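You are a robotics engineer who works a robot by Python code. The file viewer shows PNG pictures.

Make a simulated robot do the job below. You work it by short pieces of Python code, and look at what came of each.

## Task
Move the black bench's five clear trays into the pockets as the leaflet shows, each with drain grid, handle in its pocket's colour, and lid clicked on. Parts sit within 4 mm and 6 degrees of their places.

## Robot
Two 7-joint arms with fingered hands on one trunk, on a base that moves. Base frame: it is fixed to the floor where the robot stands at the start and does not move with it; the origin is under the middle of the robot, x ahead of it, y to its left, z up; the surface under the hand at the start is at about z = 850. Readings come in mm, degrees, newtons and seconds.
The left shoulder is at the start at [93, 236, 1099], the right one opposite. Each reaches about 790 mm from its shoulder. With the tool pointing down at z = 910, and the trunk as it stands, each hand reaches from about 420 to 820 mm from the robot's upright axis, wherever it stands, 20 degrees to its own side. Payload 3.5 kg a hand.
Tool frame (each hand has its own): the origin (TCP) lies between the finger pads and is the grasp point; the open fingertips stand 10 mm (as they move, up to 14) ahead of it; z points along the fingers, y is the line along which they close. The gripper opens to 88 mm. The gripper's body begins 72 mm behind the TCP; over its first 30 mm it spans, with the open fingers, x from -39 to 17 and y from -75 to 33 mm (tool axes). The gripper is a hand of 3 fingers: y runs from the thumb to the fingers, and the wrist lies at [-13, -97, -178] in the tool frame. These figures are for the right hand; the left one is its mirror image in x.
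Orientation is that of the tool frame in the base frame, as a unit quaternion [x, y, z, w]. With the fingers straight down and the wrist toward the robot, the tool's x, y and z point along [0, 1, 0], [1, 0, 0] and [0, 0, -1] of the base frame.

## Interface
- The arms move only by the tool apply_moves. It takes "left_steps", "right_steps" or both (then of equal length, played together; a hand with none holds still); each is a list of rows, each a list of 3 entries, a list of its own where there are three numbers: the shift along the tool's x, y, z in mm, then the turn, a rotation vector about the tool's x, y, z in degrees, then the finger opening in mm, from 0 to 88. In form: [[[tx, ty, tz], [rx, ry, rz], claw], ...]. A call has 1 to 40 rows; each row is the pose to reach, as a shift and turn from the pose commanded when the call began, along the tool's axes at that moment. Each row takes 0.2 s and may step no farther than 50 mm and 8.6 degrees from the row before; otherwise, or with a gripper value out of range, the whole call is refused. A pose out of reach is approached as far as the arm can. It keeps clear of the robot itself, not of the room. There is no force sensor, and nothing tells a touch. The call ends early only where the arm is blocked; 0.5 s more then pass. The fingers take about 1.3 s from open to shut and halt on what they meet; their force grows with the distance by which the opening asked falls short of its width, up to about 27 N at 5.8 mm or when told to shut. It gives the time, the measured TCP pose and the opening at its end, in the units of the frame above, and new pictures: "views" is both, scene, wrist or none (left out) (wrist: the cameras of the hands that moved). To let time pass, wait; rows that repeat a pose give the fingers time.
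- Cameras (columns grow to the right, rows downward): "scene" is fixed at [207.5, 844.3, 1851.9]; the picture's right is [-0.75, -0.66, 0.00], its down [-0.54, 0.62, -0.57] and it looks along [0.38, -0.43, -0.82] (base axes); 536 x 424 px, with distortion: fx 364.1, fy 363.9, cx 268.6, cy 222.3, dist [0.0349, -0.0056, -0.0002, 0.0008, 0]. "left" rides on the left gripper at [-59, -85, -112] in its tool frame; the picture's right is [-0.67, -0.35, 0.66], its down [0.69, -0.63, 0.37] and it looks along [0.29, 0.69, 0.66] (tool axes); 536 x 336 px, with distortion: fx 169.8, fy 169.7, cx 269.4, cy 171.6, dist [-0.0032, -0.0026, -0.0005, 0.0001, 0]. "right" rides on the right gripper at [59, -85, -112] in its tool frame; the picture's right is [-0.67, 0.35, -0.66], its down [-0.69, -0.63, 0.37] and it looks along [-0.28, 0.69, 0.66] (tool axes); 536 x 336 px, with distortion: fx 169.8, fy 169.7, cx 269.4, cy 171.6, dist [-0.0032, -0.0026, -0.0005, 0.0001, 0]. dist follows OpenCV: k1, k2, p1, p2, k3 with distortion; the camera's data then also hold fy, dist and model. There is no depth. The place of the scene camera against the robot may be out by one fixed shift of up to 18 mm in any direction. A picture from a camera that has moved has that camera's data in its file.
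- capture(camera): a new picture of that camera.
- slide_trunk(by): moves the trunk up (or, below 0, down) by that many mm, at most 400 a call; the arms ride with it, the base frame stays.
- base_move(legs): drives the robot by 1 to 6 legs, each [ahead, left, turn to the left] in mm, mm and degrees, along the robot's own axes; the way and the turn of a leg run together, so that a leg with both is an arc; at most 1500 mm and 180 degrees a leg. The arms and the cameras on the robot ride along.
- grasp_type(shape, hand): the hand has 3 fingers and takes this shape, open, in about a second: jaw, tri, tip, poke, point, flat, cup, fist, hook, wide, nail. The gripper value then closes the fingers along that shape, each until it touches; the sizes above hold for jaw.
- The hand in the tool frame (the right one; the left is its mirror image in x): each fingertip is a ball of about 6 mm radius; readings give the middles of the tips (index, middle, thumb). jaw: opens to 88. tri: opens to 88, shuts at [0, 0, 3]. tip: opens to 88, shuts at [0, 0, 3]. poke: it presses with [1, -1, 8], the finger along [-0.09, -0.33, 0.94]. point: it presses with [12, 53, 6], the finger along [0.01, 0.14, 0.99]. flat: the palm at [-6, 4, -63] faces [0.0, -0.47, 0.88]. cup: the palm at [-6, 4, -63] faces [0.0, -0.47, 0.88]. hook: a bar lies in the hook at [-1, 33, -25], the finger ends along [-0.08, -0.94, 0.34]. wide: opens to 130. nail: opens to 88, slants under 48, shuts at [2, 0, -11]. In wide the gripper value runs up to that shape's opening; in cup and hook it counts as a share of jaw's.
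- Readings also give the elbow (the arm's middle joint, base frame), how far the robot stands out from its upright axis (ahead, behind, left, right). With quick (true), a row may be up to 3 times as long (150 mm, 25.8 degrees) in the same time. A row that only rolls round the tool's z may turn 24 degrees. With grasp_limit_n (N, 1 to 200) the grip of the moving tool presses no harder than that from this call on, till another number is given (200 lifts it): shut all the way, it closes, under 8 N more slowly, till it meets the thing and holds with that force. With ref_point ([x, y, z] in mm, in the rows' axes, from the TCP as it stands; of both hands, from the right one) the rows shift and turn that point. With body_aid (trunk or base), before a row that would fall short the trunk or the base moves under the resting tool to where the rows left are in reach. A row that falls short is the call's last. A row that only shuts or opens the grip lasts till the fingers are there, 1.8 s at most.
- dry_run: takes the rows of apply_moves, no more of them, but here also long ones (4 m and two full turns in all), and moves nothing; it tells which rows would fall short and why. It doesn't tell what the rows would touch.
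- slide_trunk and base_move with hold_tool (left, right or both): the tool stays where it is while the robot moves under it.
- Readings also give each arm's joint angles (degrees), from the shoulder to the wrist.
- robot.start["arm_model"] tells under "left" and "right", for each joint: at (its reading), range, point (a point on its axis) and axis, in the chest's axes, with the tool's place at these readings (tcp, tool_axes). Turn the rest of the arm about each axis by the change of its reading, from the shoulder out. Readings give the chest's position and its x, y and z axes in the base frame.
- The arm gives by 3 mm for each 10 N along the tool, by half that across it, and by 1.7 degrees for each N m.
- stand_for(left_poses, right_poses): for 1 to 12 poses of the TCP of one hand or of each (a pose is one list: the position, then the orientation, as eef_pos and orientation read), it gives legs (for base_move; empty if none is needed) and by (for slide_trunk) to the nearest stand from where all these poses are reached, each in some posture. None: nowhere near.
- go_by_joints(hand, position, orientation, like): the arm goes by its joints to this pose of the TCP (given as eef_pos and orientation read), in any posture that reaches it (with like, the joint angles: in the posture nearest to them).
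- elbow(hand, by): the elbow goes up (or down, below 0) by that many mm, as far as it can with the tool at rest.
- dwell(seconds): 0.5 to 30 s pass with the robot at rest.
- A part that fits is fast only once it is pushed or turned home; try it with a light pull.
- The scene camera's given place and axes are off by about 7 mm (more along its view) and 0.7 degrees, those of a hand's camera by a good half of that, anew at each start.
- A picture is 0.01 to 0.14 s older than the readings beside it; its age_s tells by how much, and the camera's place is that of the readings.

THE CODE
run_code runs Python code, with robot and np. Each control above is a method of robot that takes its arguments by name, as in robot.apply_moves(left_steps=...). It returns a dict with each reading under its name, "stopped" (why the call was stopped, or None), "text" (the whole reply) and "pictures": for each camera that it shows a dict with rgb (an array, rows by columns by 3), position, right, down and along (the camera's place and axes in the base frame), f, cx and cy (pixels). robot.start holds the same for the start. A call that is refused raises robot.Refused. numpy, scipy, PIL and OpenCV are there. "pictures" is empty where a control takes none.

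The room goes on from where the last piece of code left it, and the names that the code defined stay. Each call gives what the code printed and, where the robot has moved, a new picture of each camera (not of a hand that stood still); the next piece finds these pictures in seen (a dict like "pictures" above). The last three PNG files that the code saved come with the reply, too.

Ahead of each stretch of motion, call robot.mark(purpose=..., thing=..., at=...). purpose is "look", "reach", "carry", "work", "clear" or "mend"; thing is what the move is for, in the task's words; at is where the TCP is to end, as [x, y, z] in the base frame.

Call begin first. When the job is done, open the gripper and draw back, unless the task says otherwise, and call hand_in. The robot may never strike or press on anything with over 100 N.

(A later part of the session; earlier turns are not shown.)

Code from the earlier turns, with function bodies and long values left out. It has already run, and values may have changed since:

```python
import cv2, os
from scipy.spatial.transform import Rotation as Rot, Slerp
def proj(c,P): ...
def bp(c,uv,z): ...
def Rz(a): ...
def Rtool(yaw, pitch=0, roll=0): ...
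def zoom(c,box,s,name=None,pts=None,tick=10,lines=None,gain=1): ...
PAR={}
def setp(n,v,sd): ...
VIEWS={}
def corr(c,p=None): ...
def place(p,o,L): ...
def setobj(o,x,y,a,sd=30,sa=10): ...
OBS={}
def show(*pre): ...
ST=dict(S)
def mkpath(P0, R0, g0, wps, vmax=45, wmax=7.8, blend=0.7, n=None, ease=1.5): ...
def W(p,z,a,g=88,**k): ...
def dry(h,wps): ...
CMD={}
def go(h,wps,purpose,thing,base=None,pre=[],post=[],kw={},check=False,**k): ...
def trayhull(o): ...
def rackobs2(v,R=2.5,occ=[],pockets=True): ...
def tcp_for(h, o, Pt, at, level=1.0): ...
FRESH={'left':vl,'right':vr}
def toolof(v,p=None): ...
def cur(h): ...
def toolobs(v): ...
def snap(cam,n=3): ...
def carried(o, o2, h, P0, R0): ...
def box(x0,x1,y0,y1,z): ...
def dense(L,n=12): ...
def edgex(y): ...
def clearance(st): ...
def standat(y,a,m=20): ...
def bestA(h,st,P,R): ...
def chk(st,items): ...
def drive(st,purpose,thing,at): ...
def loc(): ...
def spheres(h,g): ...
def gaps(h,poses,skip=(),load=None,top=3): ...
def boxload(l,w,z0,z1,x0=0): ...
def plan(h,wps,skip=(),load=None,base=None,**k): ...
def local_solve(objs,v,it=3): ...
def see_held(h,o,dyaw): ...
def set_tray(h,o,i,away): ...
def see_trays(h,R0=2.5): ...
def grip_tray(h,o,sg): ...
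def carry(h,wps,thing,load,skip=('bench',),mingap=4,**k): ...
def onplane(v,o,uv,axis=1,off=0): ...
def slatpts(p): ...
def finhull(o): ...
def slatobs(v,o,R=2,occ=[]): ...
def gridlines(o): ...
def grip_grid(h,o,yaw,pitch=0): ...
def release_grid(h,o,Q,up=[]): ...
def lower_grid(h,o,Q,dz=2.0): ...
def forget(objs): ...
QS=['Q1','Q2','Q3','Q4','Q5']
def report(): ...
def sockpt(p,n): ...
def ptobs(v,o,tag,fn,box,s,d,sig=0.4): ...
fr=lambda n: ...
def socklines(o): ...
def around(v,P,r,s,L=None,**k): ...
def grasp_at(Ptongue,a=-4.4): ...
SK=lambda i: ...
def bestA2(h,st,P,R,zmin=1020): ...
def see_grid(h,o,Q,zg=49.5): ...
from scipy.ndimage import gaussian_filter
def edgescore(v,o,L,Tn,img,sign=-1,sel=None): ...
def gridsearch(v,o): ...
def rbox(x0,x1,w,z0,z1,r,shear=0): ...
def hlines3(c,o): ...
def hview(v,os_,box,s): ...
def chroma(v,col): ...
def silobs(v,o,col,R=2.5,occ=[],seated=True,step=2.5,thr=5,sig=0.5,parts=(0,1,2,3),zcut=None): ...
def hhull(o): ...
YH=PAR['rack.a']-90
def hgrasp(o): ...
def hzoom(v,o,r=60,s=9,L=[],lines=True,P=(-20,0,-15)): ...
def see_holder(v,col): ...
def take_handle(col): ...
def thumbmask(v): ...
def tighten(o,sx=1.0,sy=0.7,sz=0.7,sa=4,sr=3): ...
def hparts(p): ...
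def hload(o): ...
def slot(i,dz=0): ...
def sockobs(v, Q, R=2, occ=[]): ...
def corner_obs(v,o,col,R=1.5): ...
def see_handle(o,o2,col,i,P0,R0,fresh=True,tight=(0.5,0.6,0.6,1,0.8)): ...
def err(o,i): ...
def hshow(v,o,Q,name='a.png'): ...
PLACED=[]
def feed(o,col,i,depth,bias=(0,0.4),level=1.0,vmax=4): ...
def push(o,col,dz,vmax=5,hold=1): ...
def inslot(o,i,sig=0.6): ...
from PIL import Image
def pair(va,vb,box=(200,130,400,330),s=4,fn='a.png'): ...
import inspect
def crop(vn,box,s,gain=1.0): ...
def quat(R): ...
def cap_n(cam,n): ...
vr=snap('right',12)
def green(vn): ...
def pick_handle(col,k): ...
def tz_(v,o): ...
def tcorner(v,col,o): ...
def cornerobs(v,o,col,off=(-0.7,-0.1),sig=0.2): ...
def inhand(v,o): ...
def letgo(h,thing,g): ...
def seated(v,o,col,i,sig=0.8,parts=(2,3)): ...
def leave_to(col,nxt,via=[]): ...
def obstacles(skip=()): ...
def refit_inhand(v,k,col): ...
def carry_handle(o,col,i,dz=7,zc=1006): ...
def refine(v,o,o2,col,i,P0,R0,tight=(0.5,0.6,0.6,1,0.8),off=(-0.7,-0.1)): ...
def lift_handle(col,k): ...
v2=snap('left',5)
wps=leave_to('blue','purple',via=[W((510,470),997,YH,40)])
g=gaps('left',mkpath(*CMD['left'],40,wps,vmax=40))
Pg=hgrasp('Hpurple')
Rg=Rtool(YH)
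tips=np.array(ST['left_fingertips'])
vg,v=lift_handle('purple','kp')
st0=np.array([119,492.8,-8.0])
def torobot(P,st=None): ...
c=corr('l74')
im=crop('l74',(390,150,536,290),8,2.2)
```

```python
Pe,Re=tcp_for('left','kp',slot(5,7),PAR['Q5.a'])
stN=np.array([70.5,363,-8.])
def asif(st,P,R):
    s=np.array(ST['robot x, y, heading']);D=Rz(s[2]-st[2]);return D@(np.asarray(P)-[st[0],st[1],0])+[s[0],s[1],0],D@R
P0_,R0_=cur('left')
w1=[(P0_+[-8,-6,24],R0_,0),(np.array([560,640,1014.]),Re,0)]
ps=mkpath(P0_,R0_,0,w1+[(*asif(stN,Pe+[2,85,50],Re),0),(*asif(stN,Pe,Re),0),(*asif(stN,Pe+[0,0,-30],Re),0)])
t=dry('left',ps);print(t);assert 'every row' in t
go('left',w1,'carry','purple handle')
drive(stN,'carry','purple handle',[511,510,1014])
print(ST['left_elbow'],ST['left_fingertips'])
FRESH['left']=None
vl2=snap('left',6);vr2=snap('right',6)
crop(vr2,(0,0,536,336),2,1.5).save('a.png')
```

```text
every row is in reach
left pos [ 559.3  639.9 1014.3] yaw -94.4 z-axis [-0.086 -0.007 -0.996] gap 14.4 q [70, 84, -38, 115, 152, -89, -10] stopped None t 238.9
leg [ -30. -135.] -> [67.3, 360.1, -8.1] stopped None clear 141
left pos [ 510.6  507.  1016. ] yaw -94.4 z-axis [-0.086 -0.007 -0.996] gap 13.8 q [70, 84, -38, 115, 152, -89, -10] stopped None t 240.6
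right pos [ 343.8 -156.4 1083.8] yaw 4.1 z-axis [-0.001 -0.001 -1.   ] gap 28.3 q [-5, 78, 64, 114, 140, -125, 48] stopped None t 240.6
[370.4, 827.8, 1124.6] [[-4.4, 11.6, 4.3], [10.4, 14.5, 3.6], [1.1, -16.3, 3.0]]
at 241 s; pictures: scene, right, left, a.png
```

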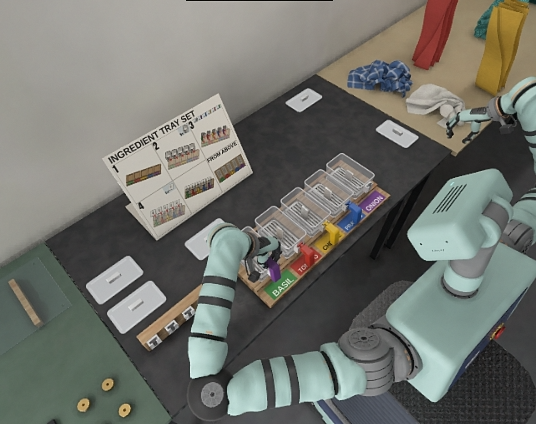

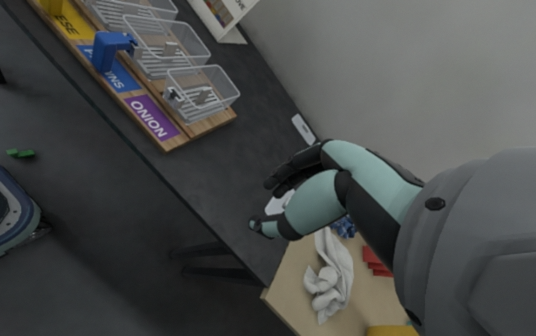

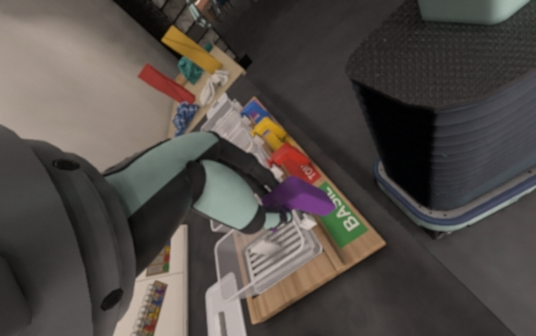

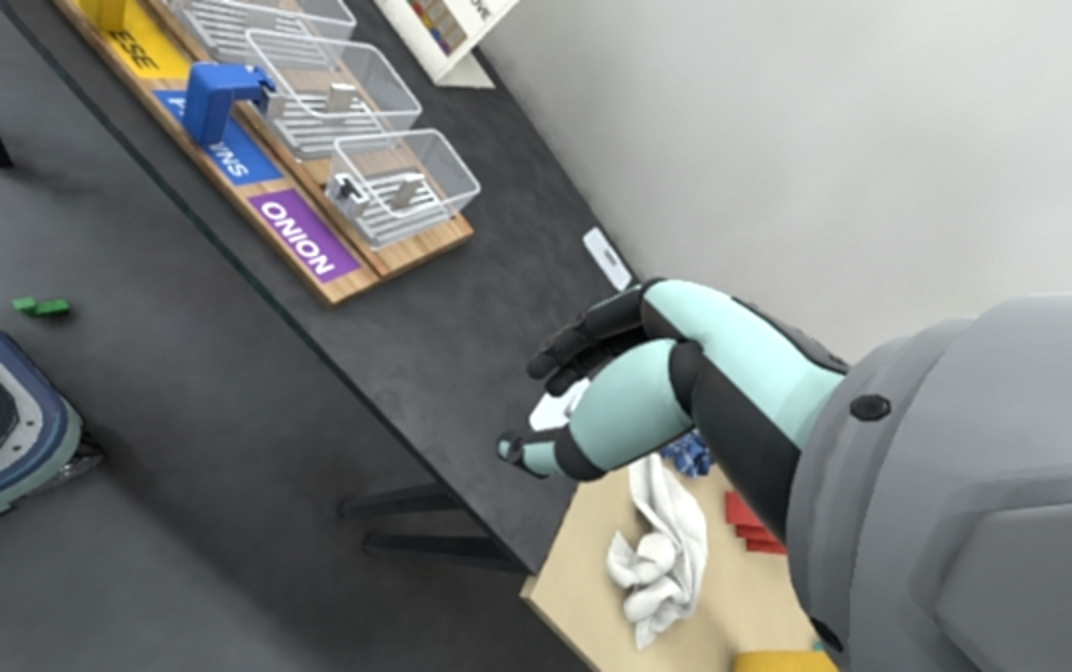

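```python
thumbmask(vl2);rackobs2(vl2,2.5,[trayhull(t) for t in QS]+sum([hhull(h_) for h_ in PLACED],[]),pockets=False)
carried('kp','kp1','left',P0_,R0_);local_solve([],vl2);show(vl2+'.');carried('kp','kp1','left',P0_,R0_)
P0_,R0_=cur('left');Pe,Re=tcp_for('left','kp1',slot(5,7),PAR['Q5.a'])
wps=[(np.r_[Pe[0]+4,Pe[1]+90,1016],Re,0),(Pe+[-2,14,28],Re,0),(Pe,Re,0)]
ps=plan('left',wps,load=hload('kp1'),skip=('bench','holder'),ease=2);g=gaps('left',ps,('bench','holder'),hload('kp1'),top=5);print(g);assert g[0][1][0]>2 and all(d[0]>8 for n,d in g if n in PLACED)
go('left',wps,'carry','purple handle',check=True,ease=2);print(ST['left_elbow'],ST['left_fingertips'],CMD['left'][0])
v=see_handle('kp1','kp2','purple',5,P0_,R0_)
refine(v,'kp1','kp2','purple',5,P0_,R0_,tight=(0.7,1.0,0.6,2,0.8),off=(-0.3,0.2))
def tslot(v,o,i,name='b.png'):
    c=corr(v);L=hlines3(c,o)+socklines(f'Q{i}')
    Image.fromarray(np.hstack([around(v,place(PAR,o,(2,10,-26)),16,24,L,tick=0,gain=1.3),around(v,place(PAR,o,(2,10,-26)),16,24,None,tick=0,gain=1.3)])).save(name)
tslot(v,'kp2',5)
vr3=snap('right',6);crop(vr3,(100,20,260,160),7,1.5).save('c.png')
```

```text
l101. t0=0.30(0.52) r0=0.14(0.09) t1=-0.05(0.50) r1=-0.12(0.09) t2=0.09(0.49) r2=0.07(0.11)
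13 rows every row is in reach [('Q5s', (np.float64(2.6), 12, 18)), ('Q5', (np.float64(5.6), 12, 27)), ('J2', (np.float64(26.0), 3, 78))]
[('Q5s', (np.float64(2.6), 12, 18)), ('Q5', (np.float64(5.6), 12, 27)), ('J2', (np.float64(26.0), 3, 78)), ('J4', (np.float64(26.9), 8, 78)), ('J3', (np.float64(27.1), 5, 74))]
left pos [464.5  42.2 959.7] yaw -94.4 z-axis [-0.086 -0.007 -0.996] gap 13.3 q [104, 3, -62, 62, 112, -73, 12] stopped None t 243.7
[453.2, 425.7, 1099.0] [[-4.1, 12.8, 2.2], [9.4, 12.7, 2.7], [-0.4, -15.6, 2.7]] [464.5215474   40.60922919 960.71321228]
kp2. x=487.70(-1.00) y=42.21(-1.00) a=-4.90(-1.00) z=965.33(-1.00) rx=-0.01(-1.00) ry=0.22(-1.00)
kp2. x=487.85(0.25) y=42.03(0.41) a=-4.23(0.55) z=964.76(0.41) rx=0.30(0.45) ry=-0.19(0.32)
Q5. x=568.51(0.36) y=34.39(0.25) a=-4.84(0.21) z=871.19(0.24)
l103. t0=-0.07(0.33) r0=-0.07(0.10) t1=0.54(0.33) r1=0.01(0.08) t2=-0.17(0.27) r2=0.16(0.07)
tongue foot rel. slot mouth [0.42 0.95 6.2 ] yaw 0.6
corner [-0.14  0.56] 50
kp2. x=487.69(0.38) y=42.43(0.40) a=-4.25(0.62) z=965.18(0.47) rx=0.05(0.64) ry=-0.02(0.54)
tongue foot rel. slot mouth [0.16 1.22 6.62] yaw 0.6
[22.5 -2.1 -6.6] [ 1.  -5.2  0.1] [24.8 -2.5 19.3]
at 244 s; pictures: scene, left, a.png, b.png, c.png
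```

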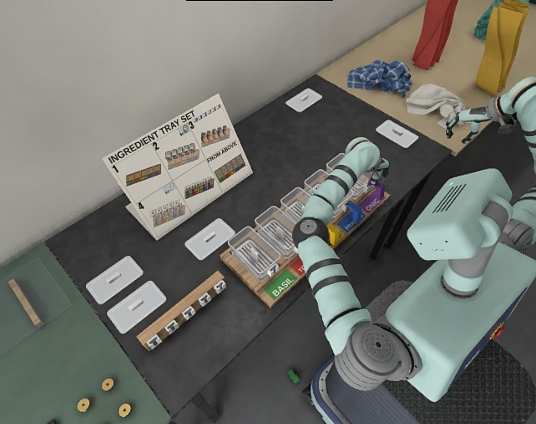

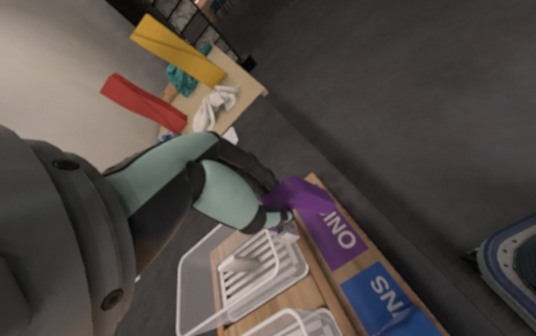

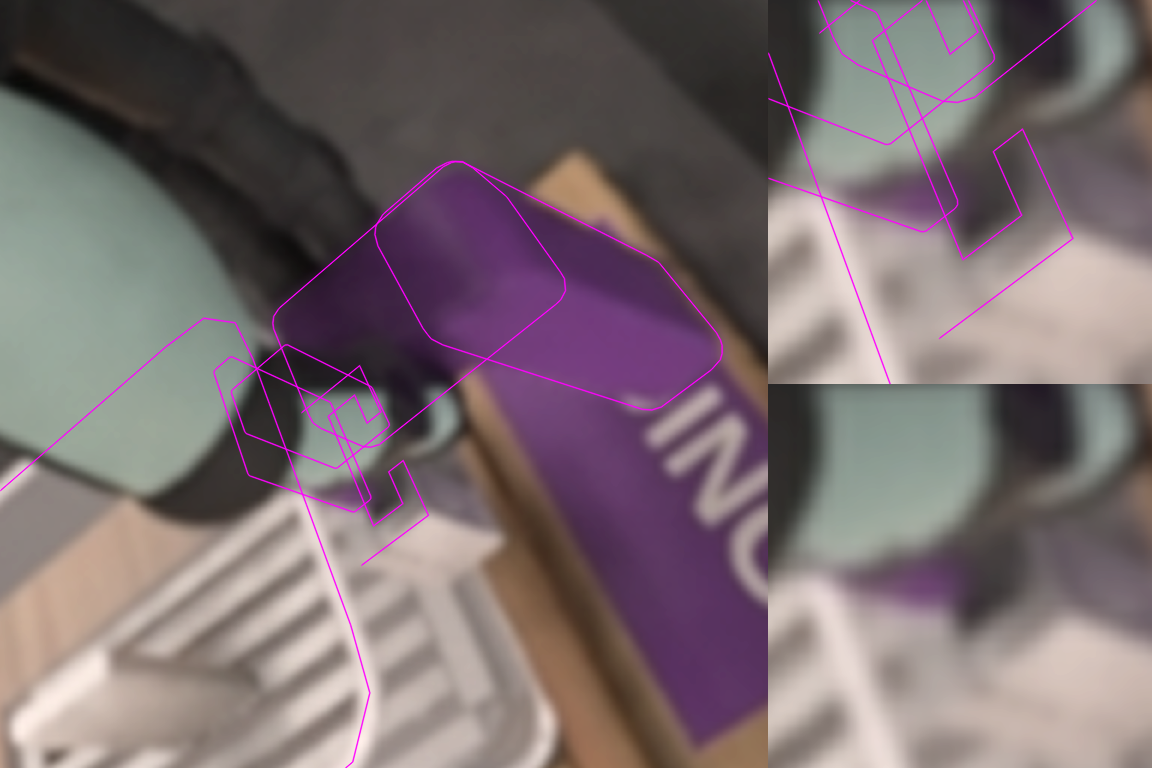

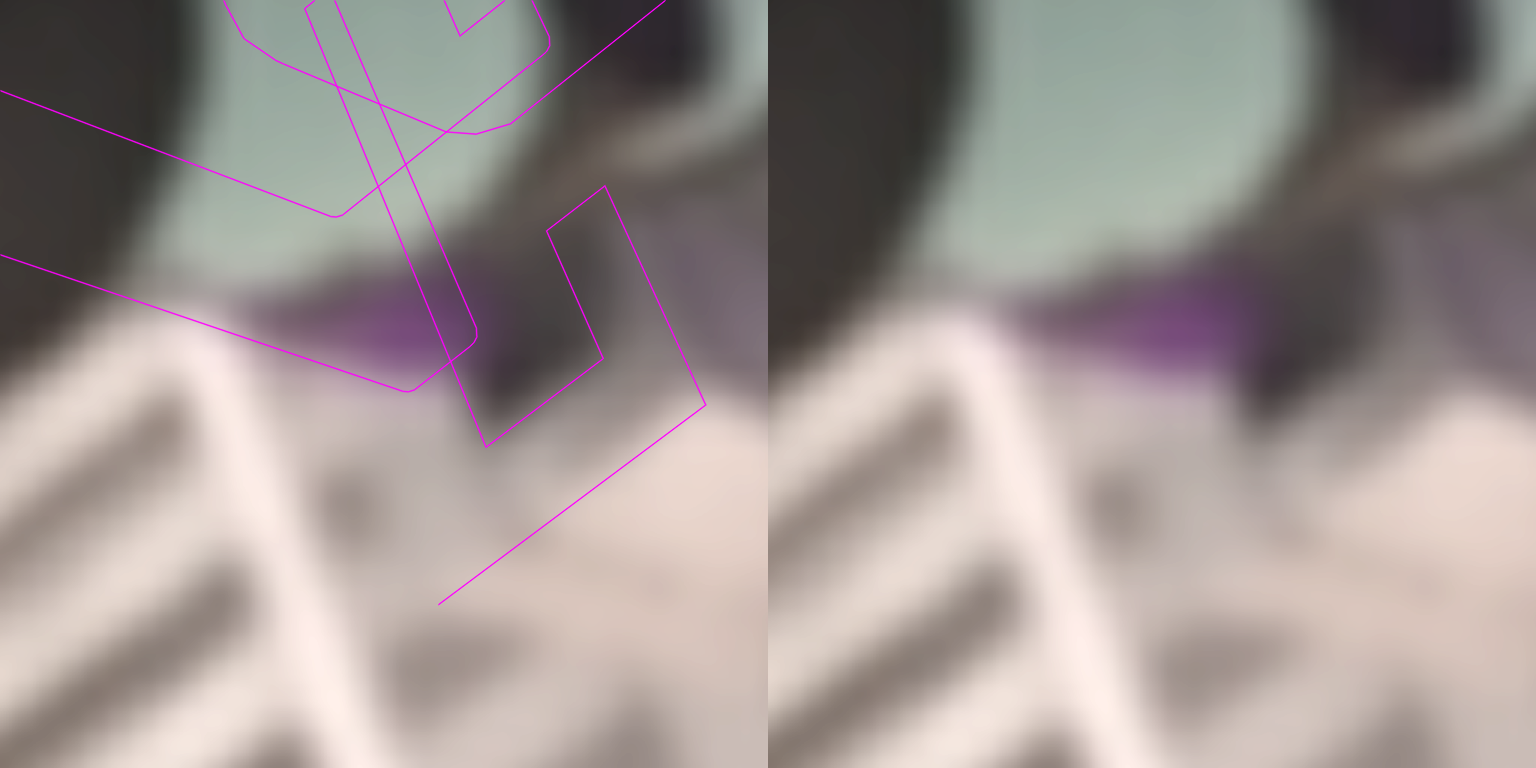

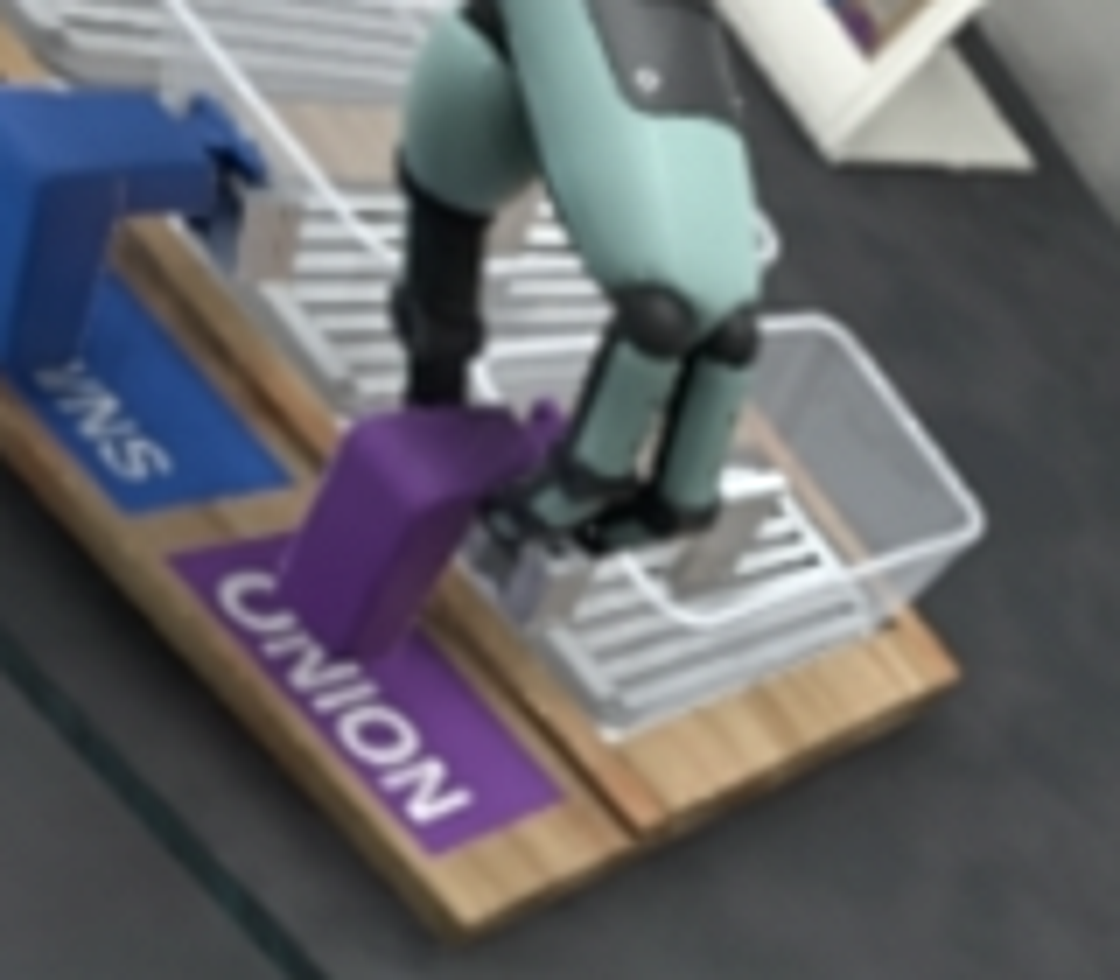

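```python
P0_,R0_=feed('kp2','purple',5,5,bias=(0,0.0))
v=see_handle('kp2','kp3','purple',5,P0_,R0_,tight=(0.6,0.6,1,1,0.8))
```

```text
left pos [465.5  40.6 950.2] yaw -94.8 z-axis [-0.081 -0.013 -0.997] gap 13.3 q [103, 2, -62, 62, 111, -72, 11] stopped None t 245.1
aim [464.3  41.1 949.1] [[-8.7, 11.7, 2.8], [9.8, 13.4, 2.9], [-1.9, -16.3, 2.4]]
kp3. x=488.95(-1.00) y=40.71(-1.00) a=-4.47(-1.00) z=954.21(-1.00) rx=-0.19(-1.00) ry=-0.34(-1.00)
kp3. x=487.62(0.26) y=40.19(0.47) a=-5.53(0.52) z=953.68(0.50) rx=-0.45(0.44) ry=-0.64(0.33)
Q5. x=568.46(0.40) y=33.45(0.29) a=-4.60(0.27) z=871.30(0.24)
l105. t0=-0.75(0.33) r0=-0.01(0.11) t1=1.47(0.33) r1=0.04(0.08) t2=0.05(0.25) r2=0.26(0.08)
tongue foot rel. slot mouth [ 0.53  0.03 -4.99] yaw -0.9
at 245 s; pictures: scene, left, a.png
```

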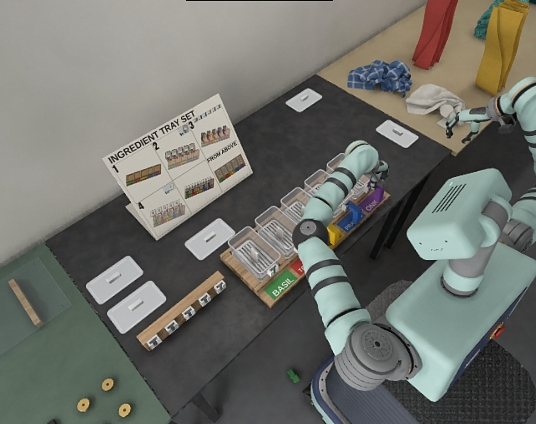

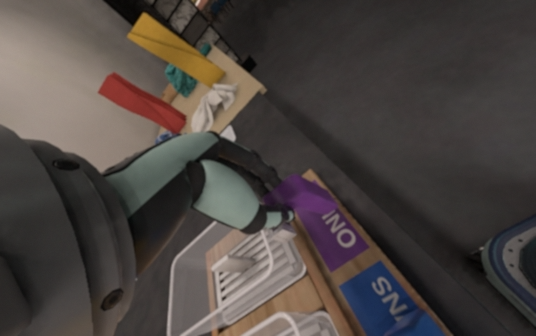

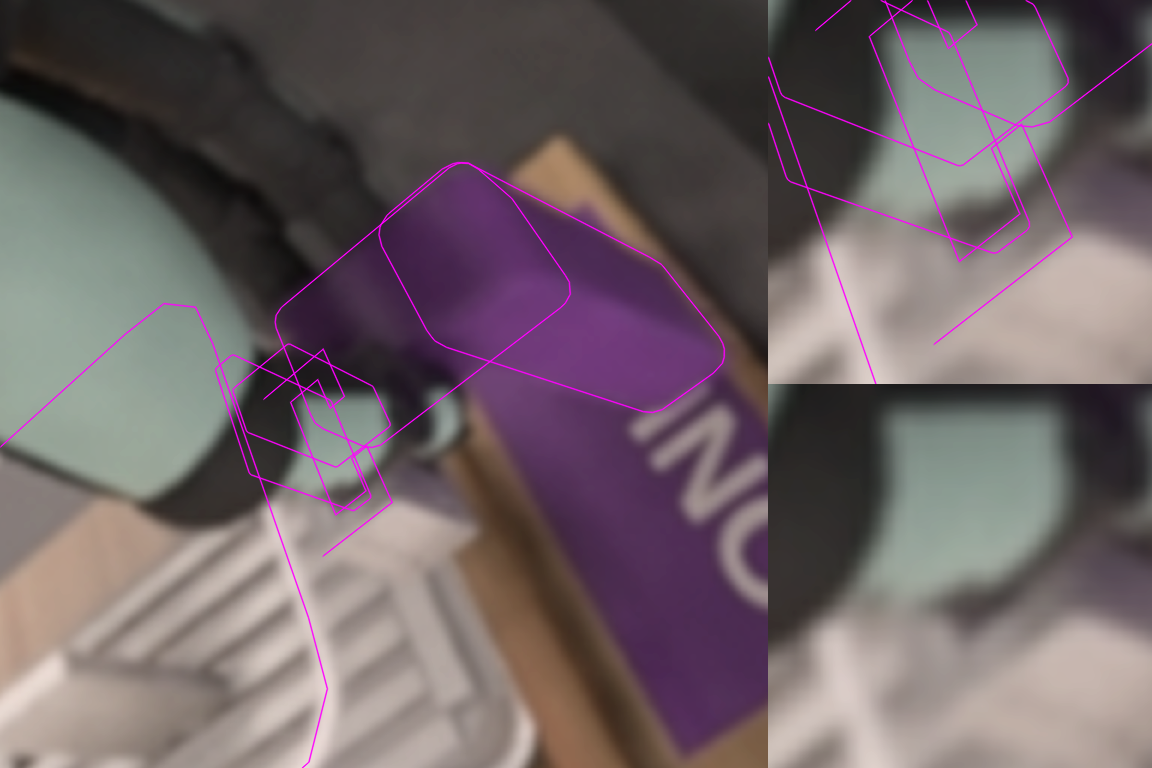

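```python
vr4=snap('right',6)
a=crop(vr3,(140,65,210,125),11,1.6);b=crop(vr4,(140,65,210,125),11,1.6);Image.fromarray(np.hstack([a,b])).save('a.png')
pair('l103',v,(160,150,380,336),3,'b.png')
```

```text
at 245 s; pictures: a.png, b.png
```

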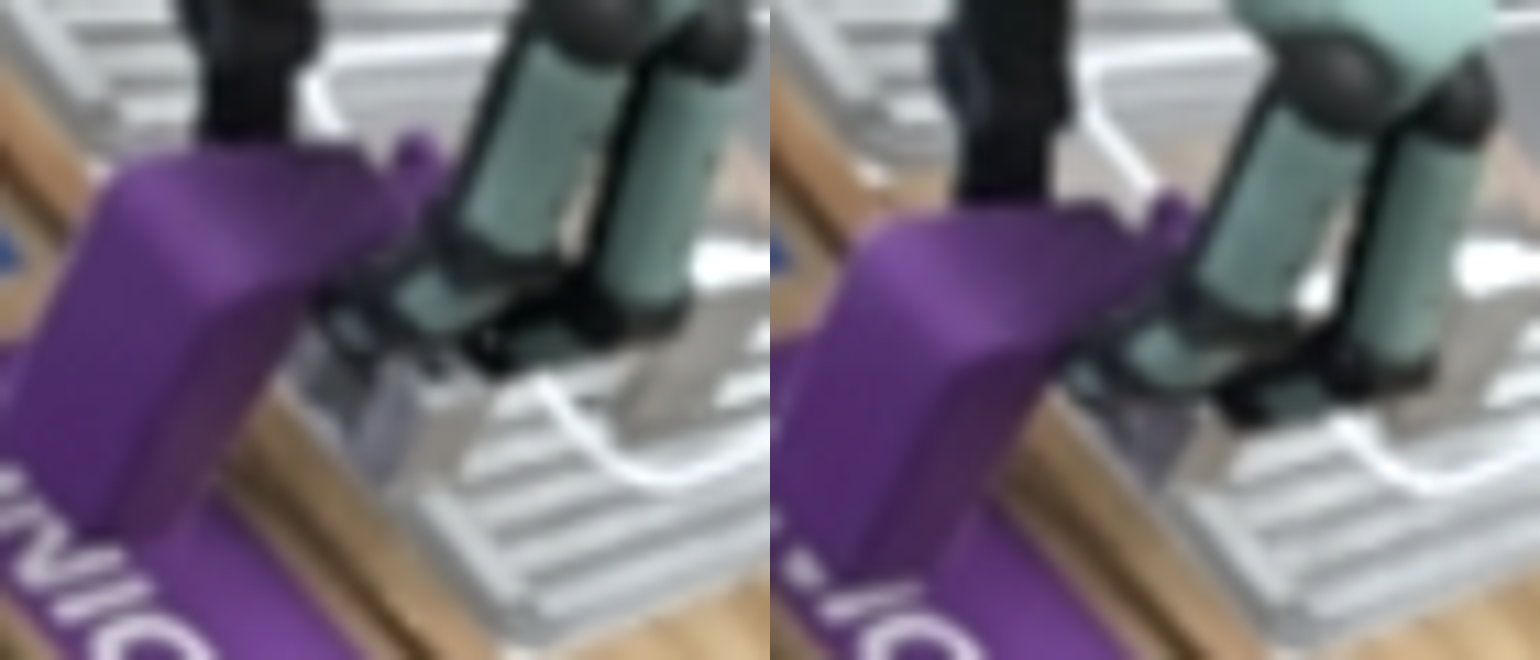

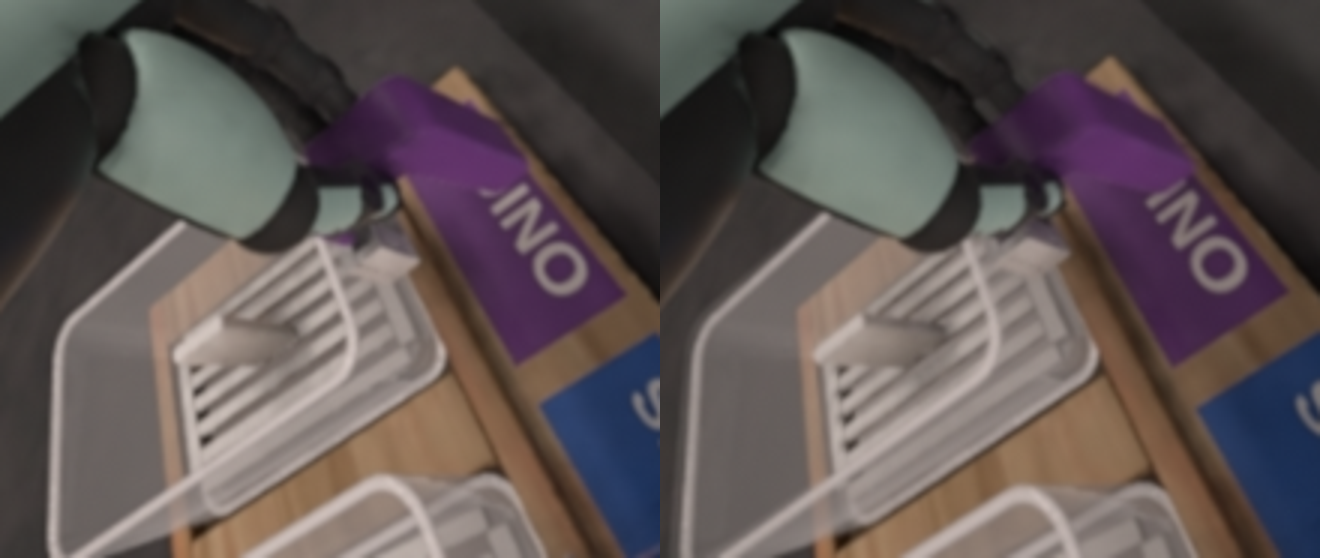

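```python
P0_,R0_=push('kp3','purple',17.6,vmax=6,hold=1)
v1=snap('left',4);print(toolof(v1)[0].round(1));pair(v,v1)
vr5=snap('right',6);crop(vr5,(100,20,260,160),6,1.5).save('b.png')
```

```text
left pos [465.1  40.  932.2] yaw -95.0 z-axis [-0.083 -0.012 -0.997] gap 14.3 q [101, 2, -63, 62, 109, -70, 10] stopped None t 246.7
aim [464.3  41.1 931.5] [[-2.7, 12.8, 2.6], [10.5, 12.8, 2.9], [0.6, -16.8, 3.2]]
[464.2  40.3 931.6]
at 247 s; pictures: scene, left, a.png, b.png
```

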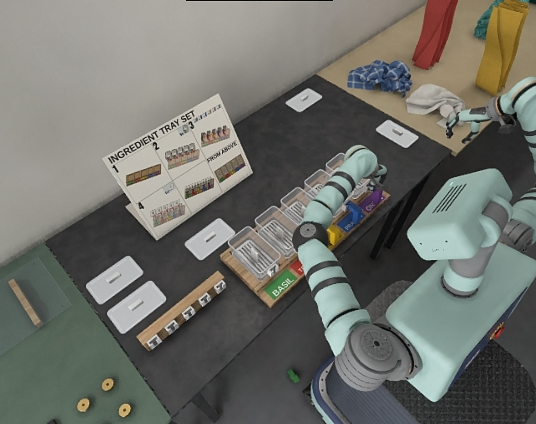

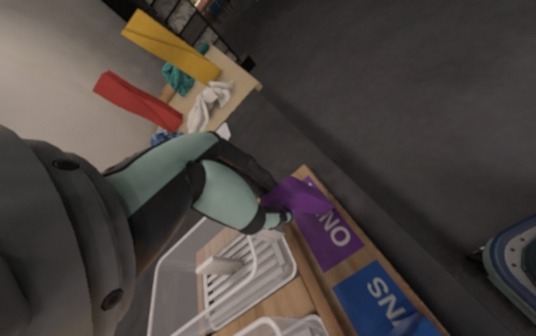

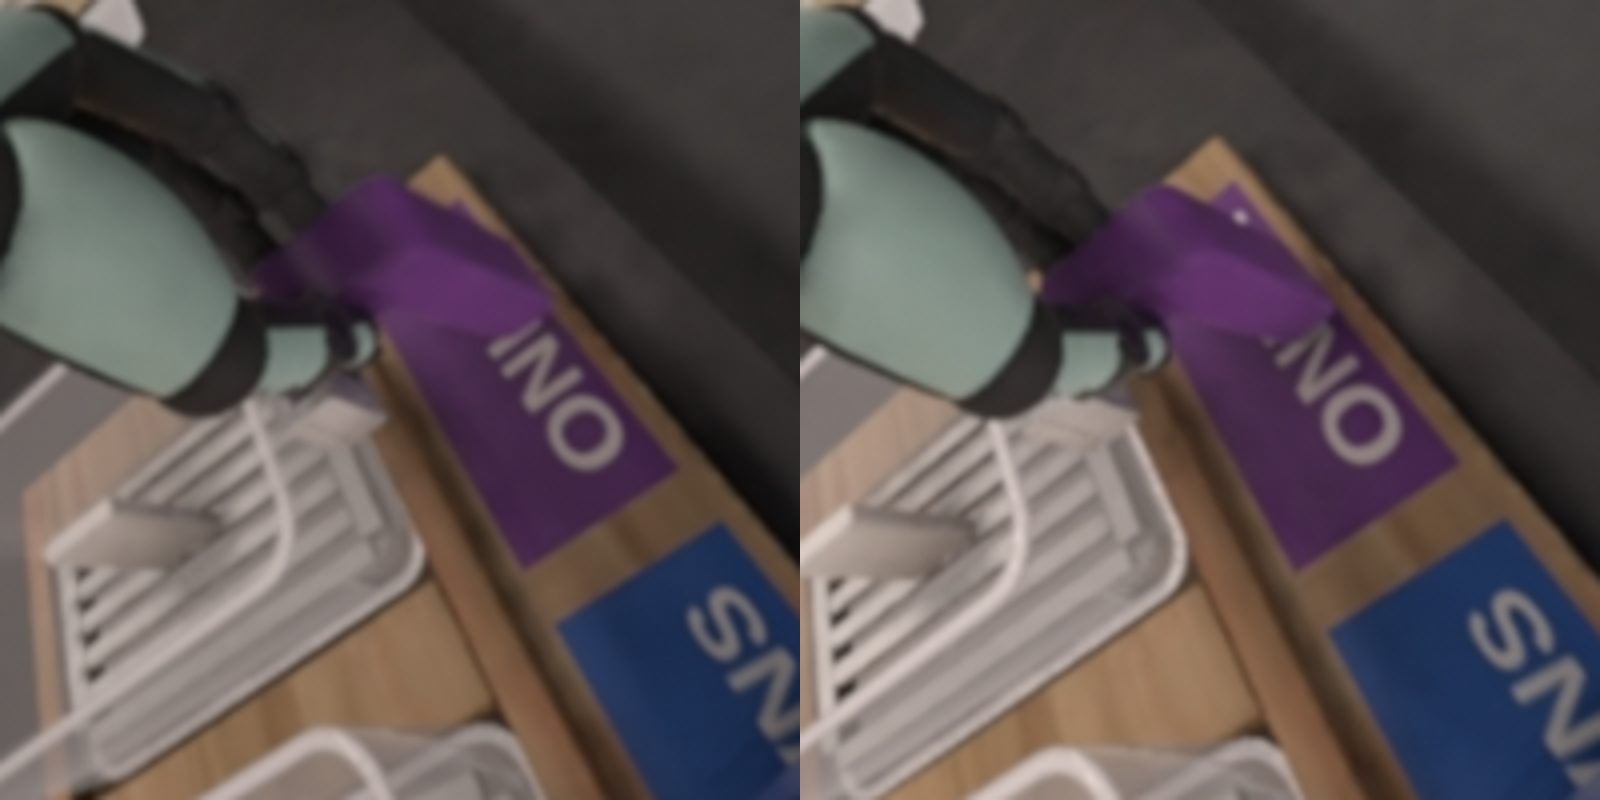

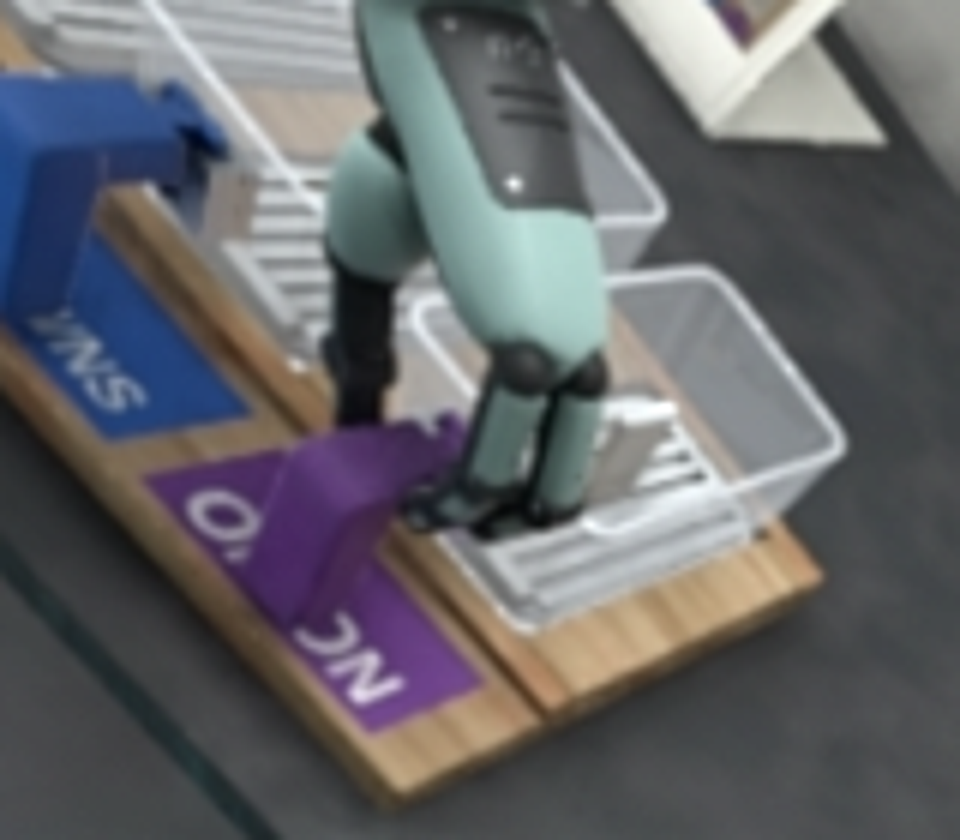

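```python
letgo('left','purple handle',40)
v2=snap('left',5);thumbmask(v2);seated(v2,'J5','purple',5);PLACED.append('J5')
vr6=snap('right',8)
c=corr(vr6);L=hlines3(c,'J4')+hlines3(c,'J5')
Image.fromarray(np.hstack([zoom(c,(80,20,160,90),10,lines=L,tick=0,gain=1.7),zoom(c,(80,20,160,90),10,lines=None,tick=0,gain=1.7)])).save('b.png')
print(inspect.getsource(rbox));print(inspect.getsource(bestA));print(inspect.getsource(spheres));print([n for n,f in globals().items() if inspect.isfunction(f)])
```

```text
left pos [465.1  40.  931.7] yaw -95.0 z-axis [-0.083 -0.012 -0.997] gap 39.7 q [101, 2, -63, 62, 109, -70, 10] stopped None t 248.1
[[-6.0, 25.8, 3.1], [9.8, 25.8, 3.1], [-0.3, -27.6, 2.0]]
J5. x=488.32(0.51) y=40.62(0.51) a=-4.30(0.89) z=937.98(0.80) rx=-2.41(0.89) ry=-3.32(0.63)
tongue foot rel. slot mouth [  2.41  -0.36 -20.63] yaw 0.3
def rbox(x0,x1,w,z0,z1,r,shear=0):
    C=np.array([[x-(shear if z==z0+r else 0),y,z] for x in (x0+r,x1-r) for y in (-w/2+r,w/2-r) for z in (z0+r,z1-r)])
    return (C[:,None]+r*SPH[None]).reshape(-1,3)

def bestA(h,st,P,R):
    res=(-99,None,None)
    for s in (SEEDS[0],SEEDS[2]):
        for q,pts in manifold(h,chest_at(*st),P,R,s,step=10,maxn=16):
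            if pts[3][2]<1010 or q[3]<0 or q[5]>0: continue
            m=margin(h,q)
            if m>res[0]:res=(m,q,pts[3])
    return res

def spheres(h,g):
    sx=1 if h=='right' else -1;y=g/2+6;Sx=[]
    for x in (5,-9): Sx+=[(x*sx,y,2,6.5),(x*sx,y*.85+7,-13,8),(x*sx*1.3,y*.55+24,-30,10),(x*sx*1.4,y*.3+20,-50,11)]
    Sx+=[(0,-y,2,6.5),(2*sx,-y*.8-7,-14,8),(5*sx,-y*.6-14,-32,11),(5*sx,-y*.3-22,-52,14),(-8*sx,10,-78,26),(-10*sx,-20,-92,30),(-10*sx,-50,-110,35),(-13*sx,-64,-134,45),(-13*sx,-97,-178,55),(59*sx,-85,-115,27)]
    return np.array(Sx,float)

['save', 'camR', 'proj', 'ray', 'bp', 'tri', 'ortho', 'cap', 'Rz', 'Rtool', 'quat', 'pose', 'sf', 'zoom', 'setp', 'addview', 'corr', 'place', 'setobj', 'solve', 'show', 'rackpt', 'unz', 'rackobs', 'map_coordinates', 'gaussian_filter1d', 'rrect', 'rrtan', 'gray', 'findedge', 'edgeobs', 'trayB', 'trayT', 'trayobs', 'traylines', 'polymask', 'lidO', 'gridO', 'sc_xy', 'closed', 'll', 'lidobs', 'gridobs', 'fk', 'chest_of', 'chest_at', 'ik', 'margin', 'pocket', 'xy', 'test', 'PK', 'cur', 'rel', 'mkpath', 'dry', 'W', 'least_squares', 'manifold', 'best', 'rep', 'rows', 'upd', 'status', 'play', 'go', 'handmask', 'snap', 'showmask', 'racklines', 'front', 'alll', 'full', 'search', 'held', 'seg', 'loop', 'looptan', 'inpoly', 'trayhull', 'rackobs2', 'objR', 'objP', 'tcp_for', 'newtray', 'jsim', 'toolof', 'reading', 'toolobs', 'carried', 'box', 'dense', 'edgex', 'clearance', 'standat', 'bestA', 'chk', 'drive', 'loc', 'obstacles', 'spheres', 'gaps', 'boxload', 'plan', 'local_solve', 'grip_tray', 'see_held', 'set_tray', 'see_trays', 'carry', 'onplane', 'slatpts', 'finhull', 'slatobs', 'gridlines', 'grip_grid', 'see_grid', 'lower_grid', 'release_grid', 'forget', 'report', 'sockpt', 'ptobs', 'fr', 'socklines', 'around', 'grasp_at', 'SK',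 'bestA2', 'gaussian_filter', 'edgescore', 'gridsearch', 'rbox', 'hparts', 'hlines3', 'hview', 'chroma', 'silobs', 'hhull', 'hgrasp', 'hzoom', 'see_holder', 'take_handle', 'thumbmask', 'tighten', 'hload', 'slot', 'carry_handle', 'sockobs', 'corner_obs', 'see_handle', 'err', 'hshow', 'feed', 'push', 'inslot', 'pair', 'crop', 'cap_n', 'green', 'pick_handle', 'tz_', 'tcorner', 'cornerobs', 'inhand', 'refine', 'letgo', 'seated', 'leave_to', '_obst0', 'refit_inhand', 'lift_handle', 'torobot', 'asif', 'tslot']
at 248 s; pictures: scene, left, a.png, b.png
```

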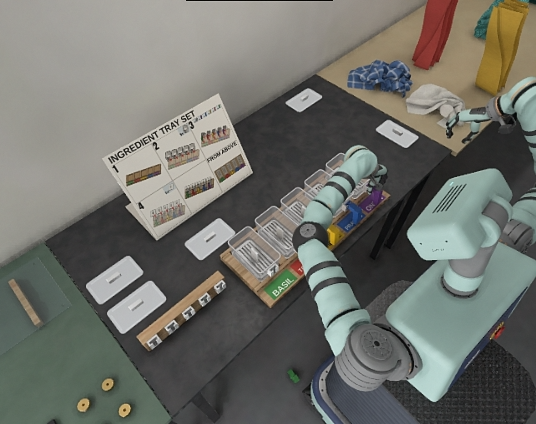

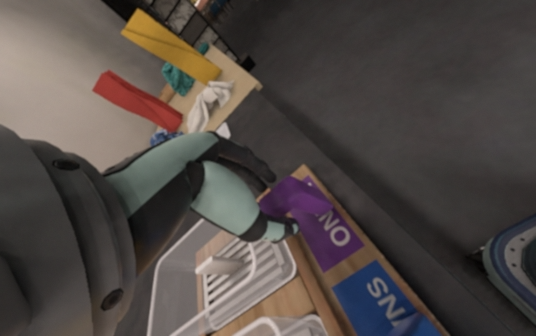

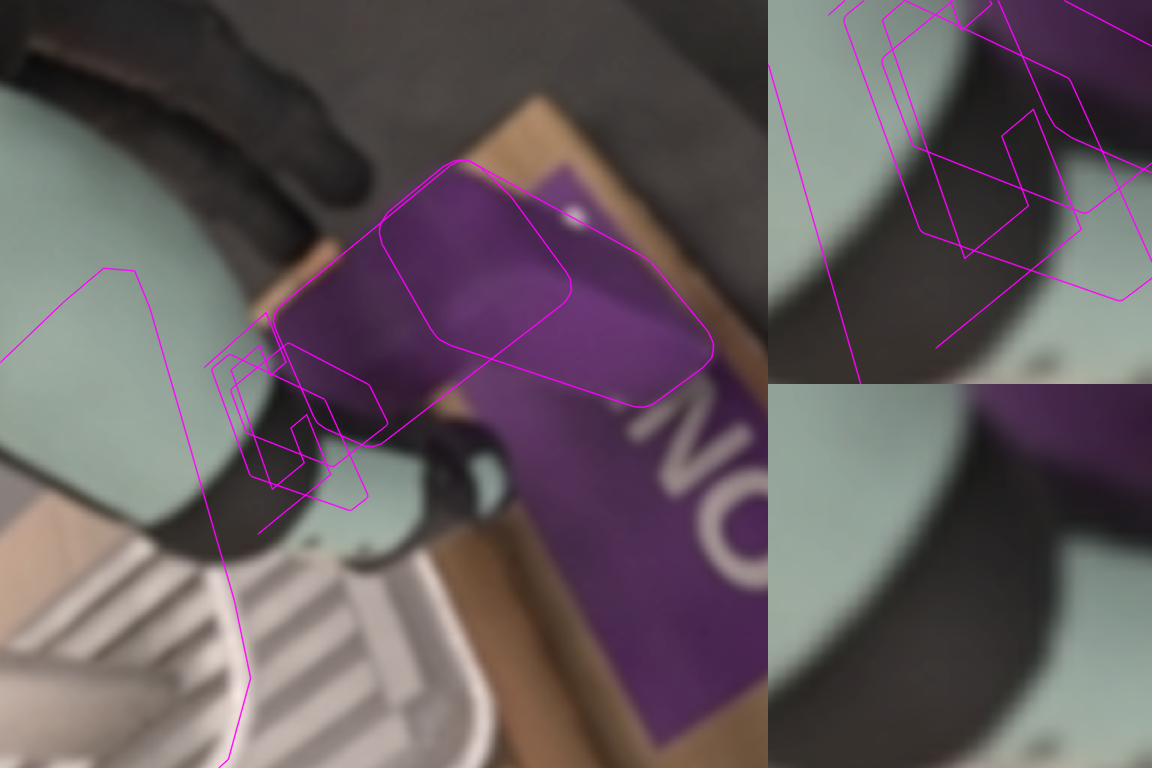

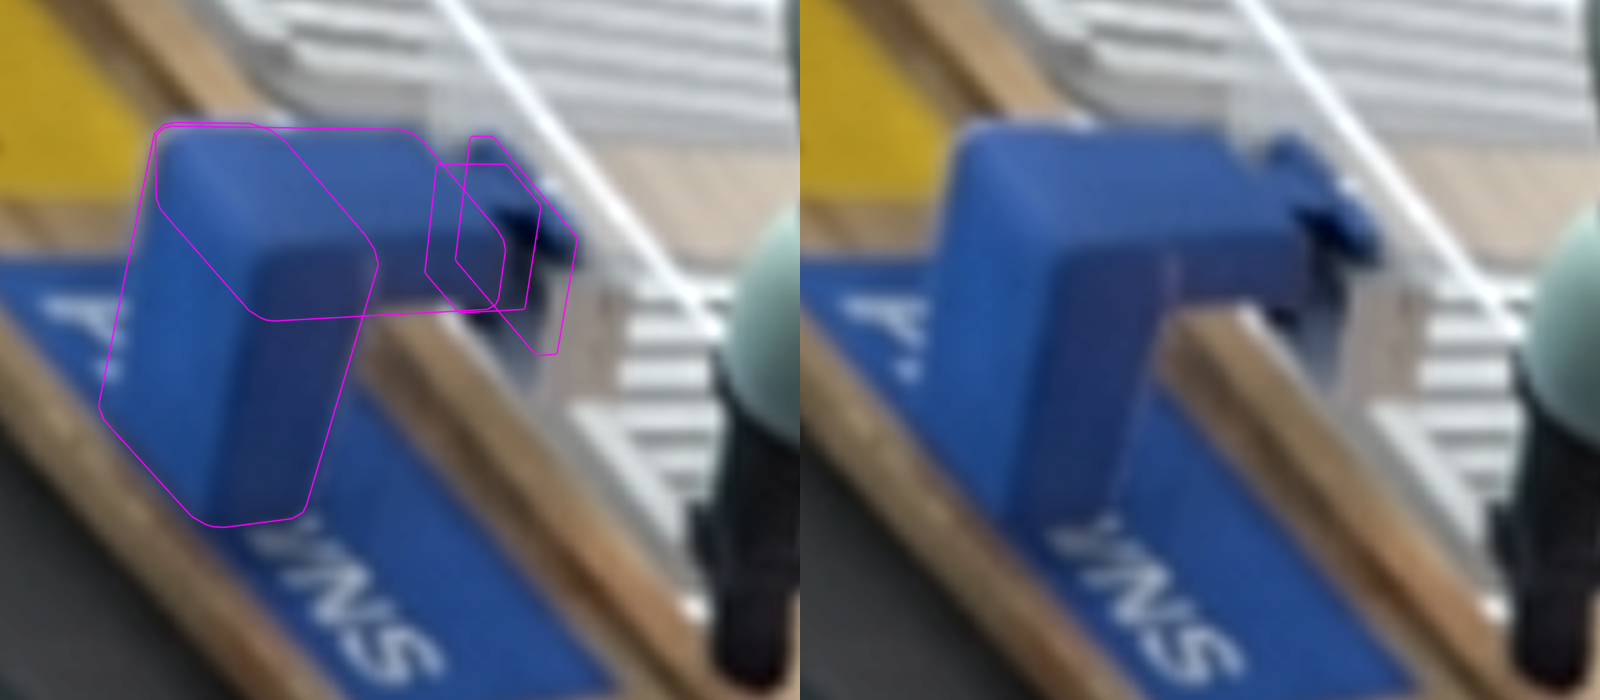

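```python
LEAN=np.degrees(np.arctan2(PAR['N.lean'],PAR['N.lh']-2*PAR['N.r2']));print(LEAN)
Rf=Rot.from_euler('y',-(90+LEAN),degrees=True).as_matrix();zmin=(np.vstack(hparts(PAR))@Rf.T)[:,2].min();print('tongue top height',-zmin)
setobj('X',352,488,-9,10,8);setp('X.z',-zmin,1.0);setp('X.rx',0,0.3);setp('X.ry',-(90+LEAN),1.0)
vs=snap('scene');vr7=snap('right',10)
def gness(v):
    im=VIEWS[v]['rgb'].astype(float);return (im[...,1]-0.5*(im[...,0]+im[...,2]))/(im.mean(-1)+8)
def sil_render(v,o,p,box,ss=6,blur=0.8):
    c=corr(v,p);m=np.zeros(((box[3]-box[1])*ss,(box[2]-box[0])*ss),np.uint8)
    for Pp in hparts(p):
        u=(proj(c,place(p,o,Pp))-[box[0],box[1]]+0.5)*ss-0.5
        cv2.fillConvexPoly(m,np.int32(np.round(cv2.convexHull(np.float32(u))*16)),255,cv2.LINE_AA,4)
    return gaussian_filter(cv2.resize(m.astype(np.float32)/255,None,fx=1/ss,fy=1/ss,interpolation=cv2.INTER_AREA),blur)
ims=[]
for q in (vr,vr2,vr7,'l74',vs):
    c=corr(q);ims.append(around(q,place(PAR,'X',(-35,0,-28)),20,8,hlines3(c,'X'),tick=0,gain=2.5))
print([i.shape for i in ims])
ims=[cv2.resize(i,(320,320)) for i in ims];Image.fromarray(np.hstack(ims)).save('a.png')
```

```text
9.590928240984153
tongue top height 48.18652823652983
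[(320, 320, 3), (320, 320, 3), (320, 320, 3), (320, 320, 3), (320, 320, 3)]
at 248 s; pictures: a.png
```

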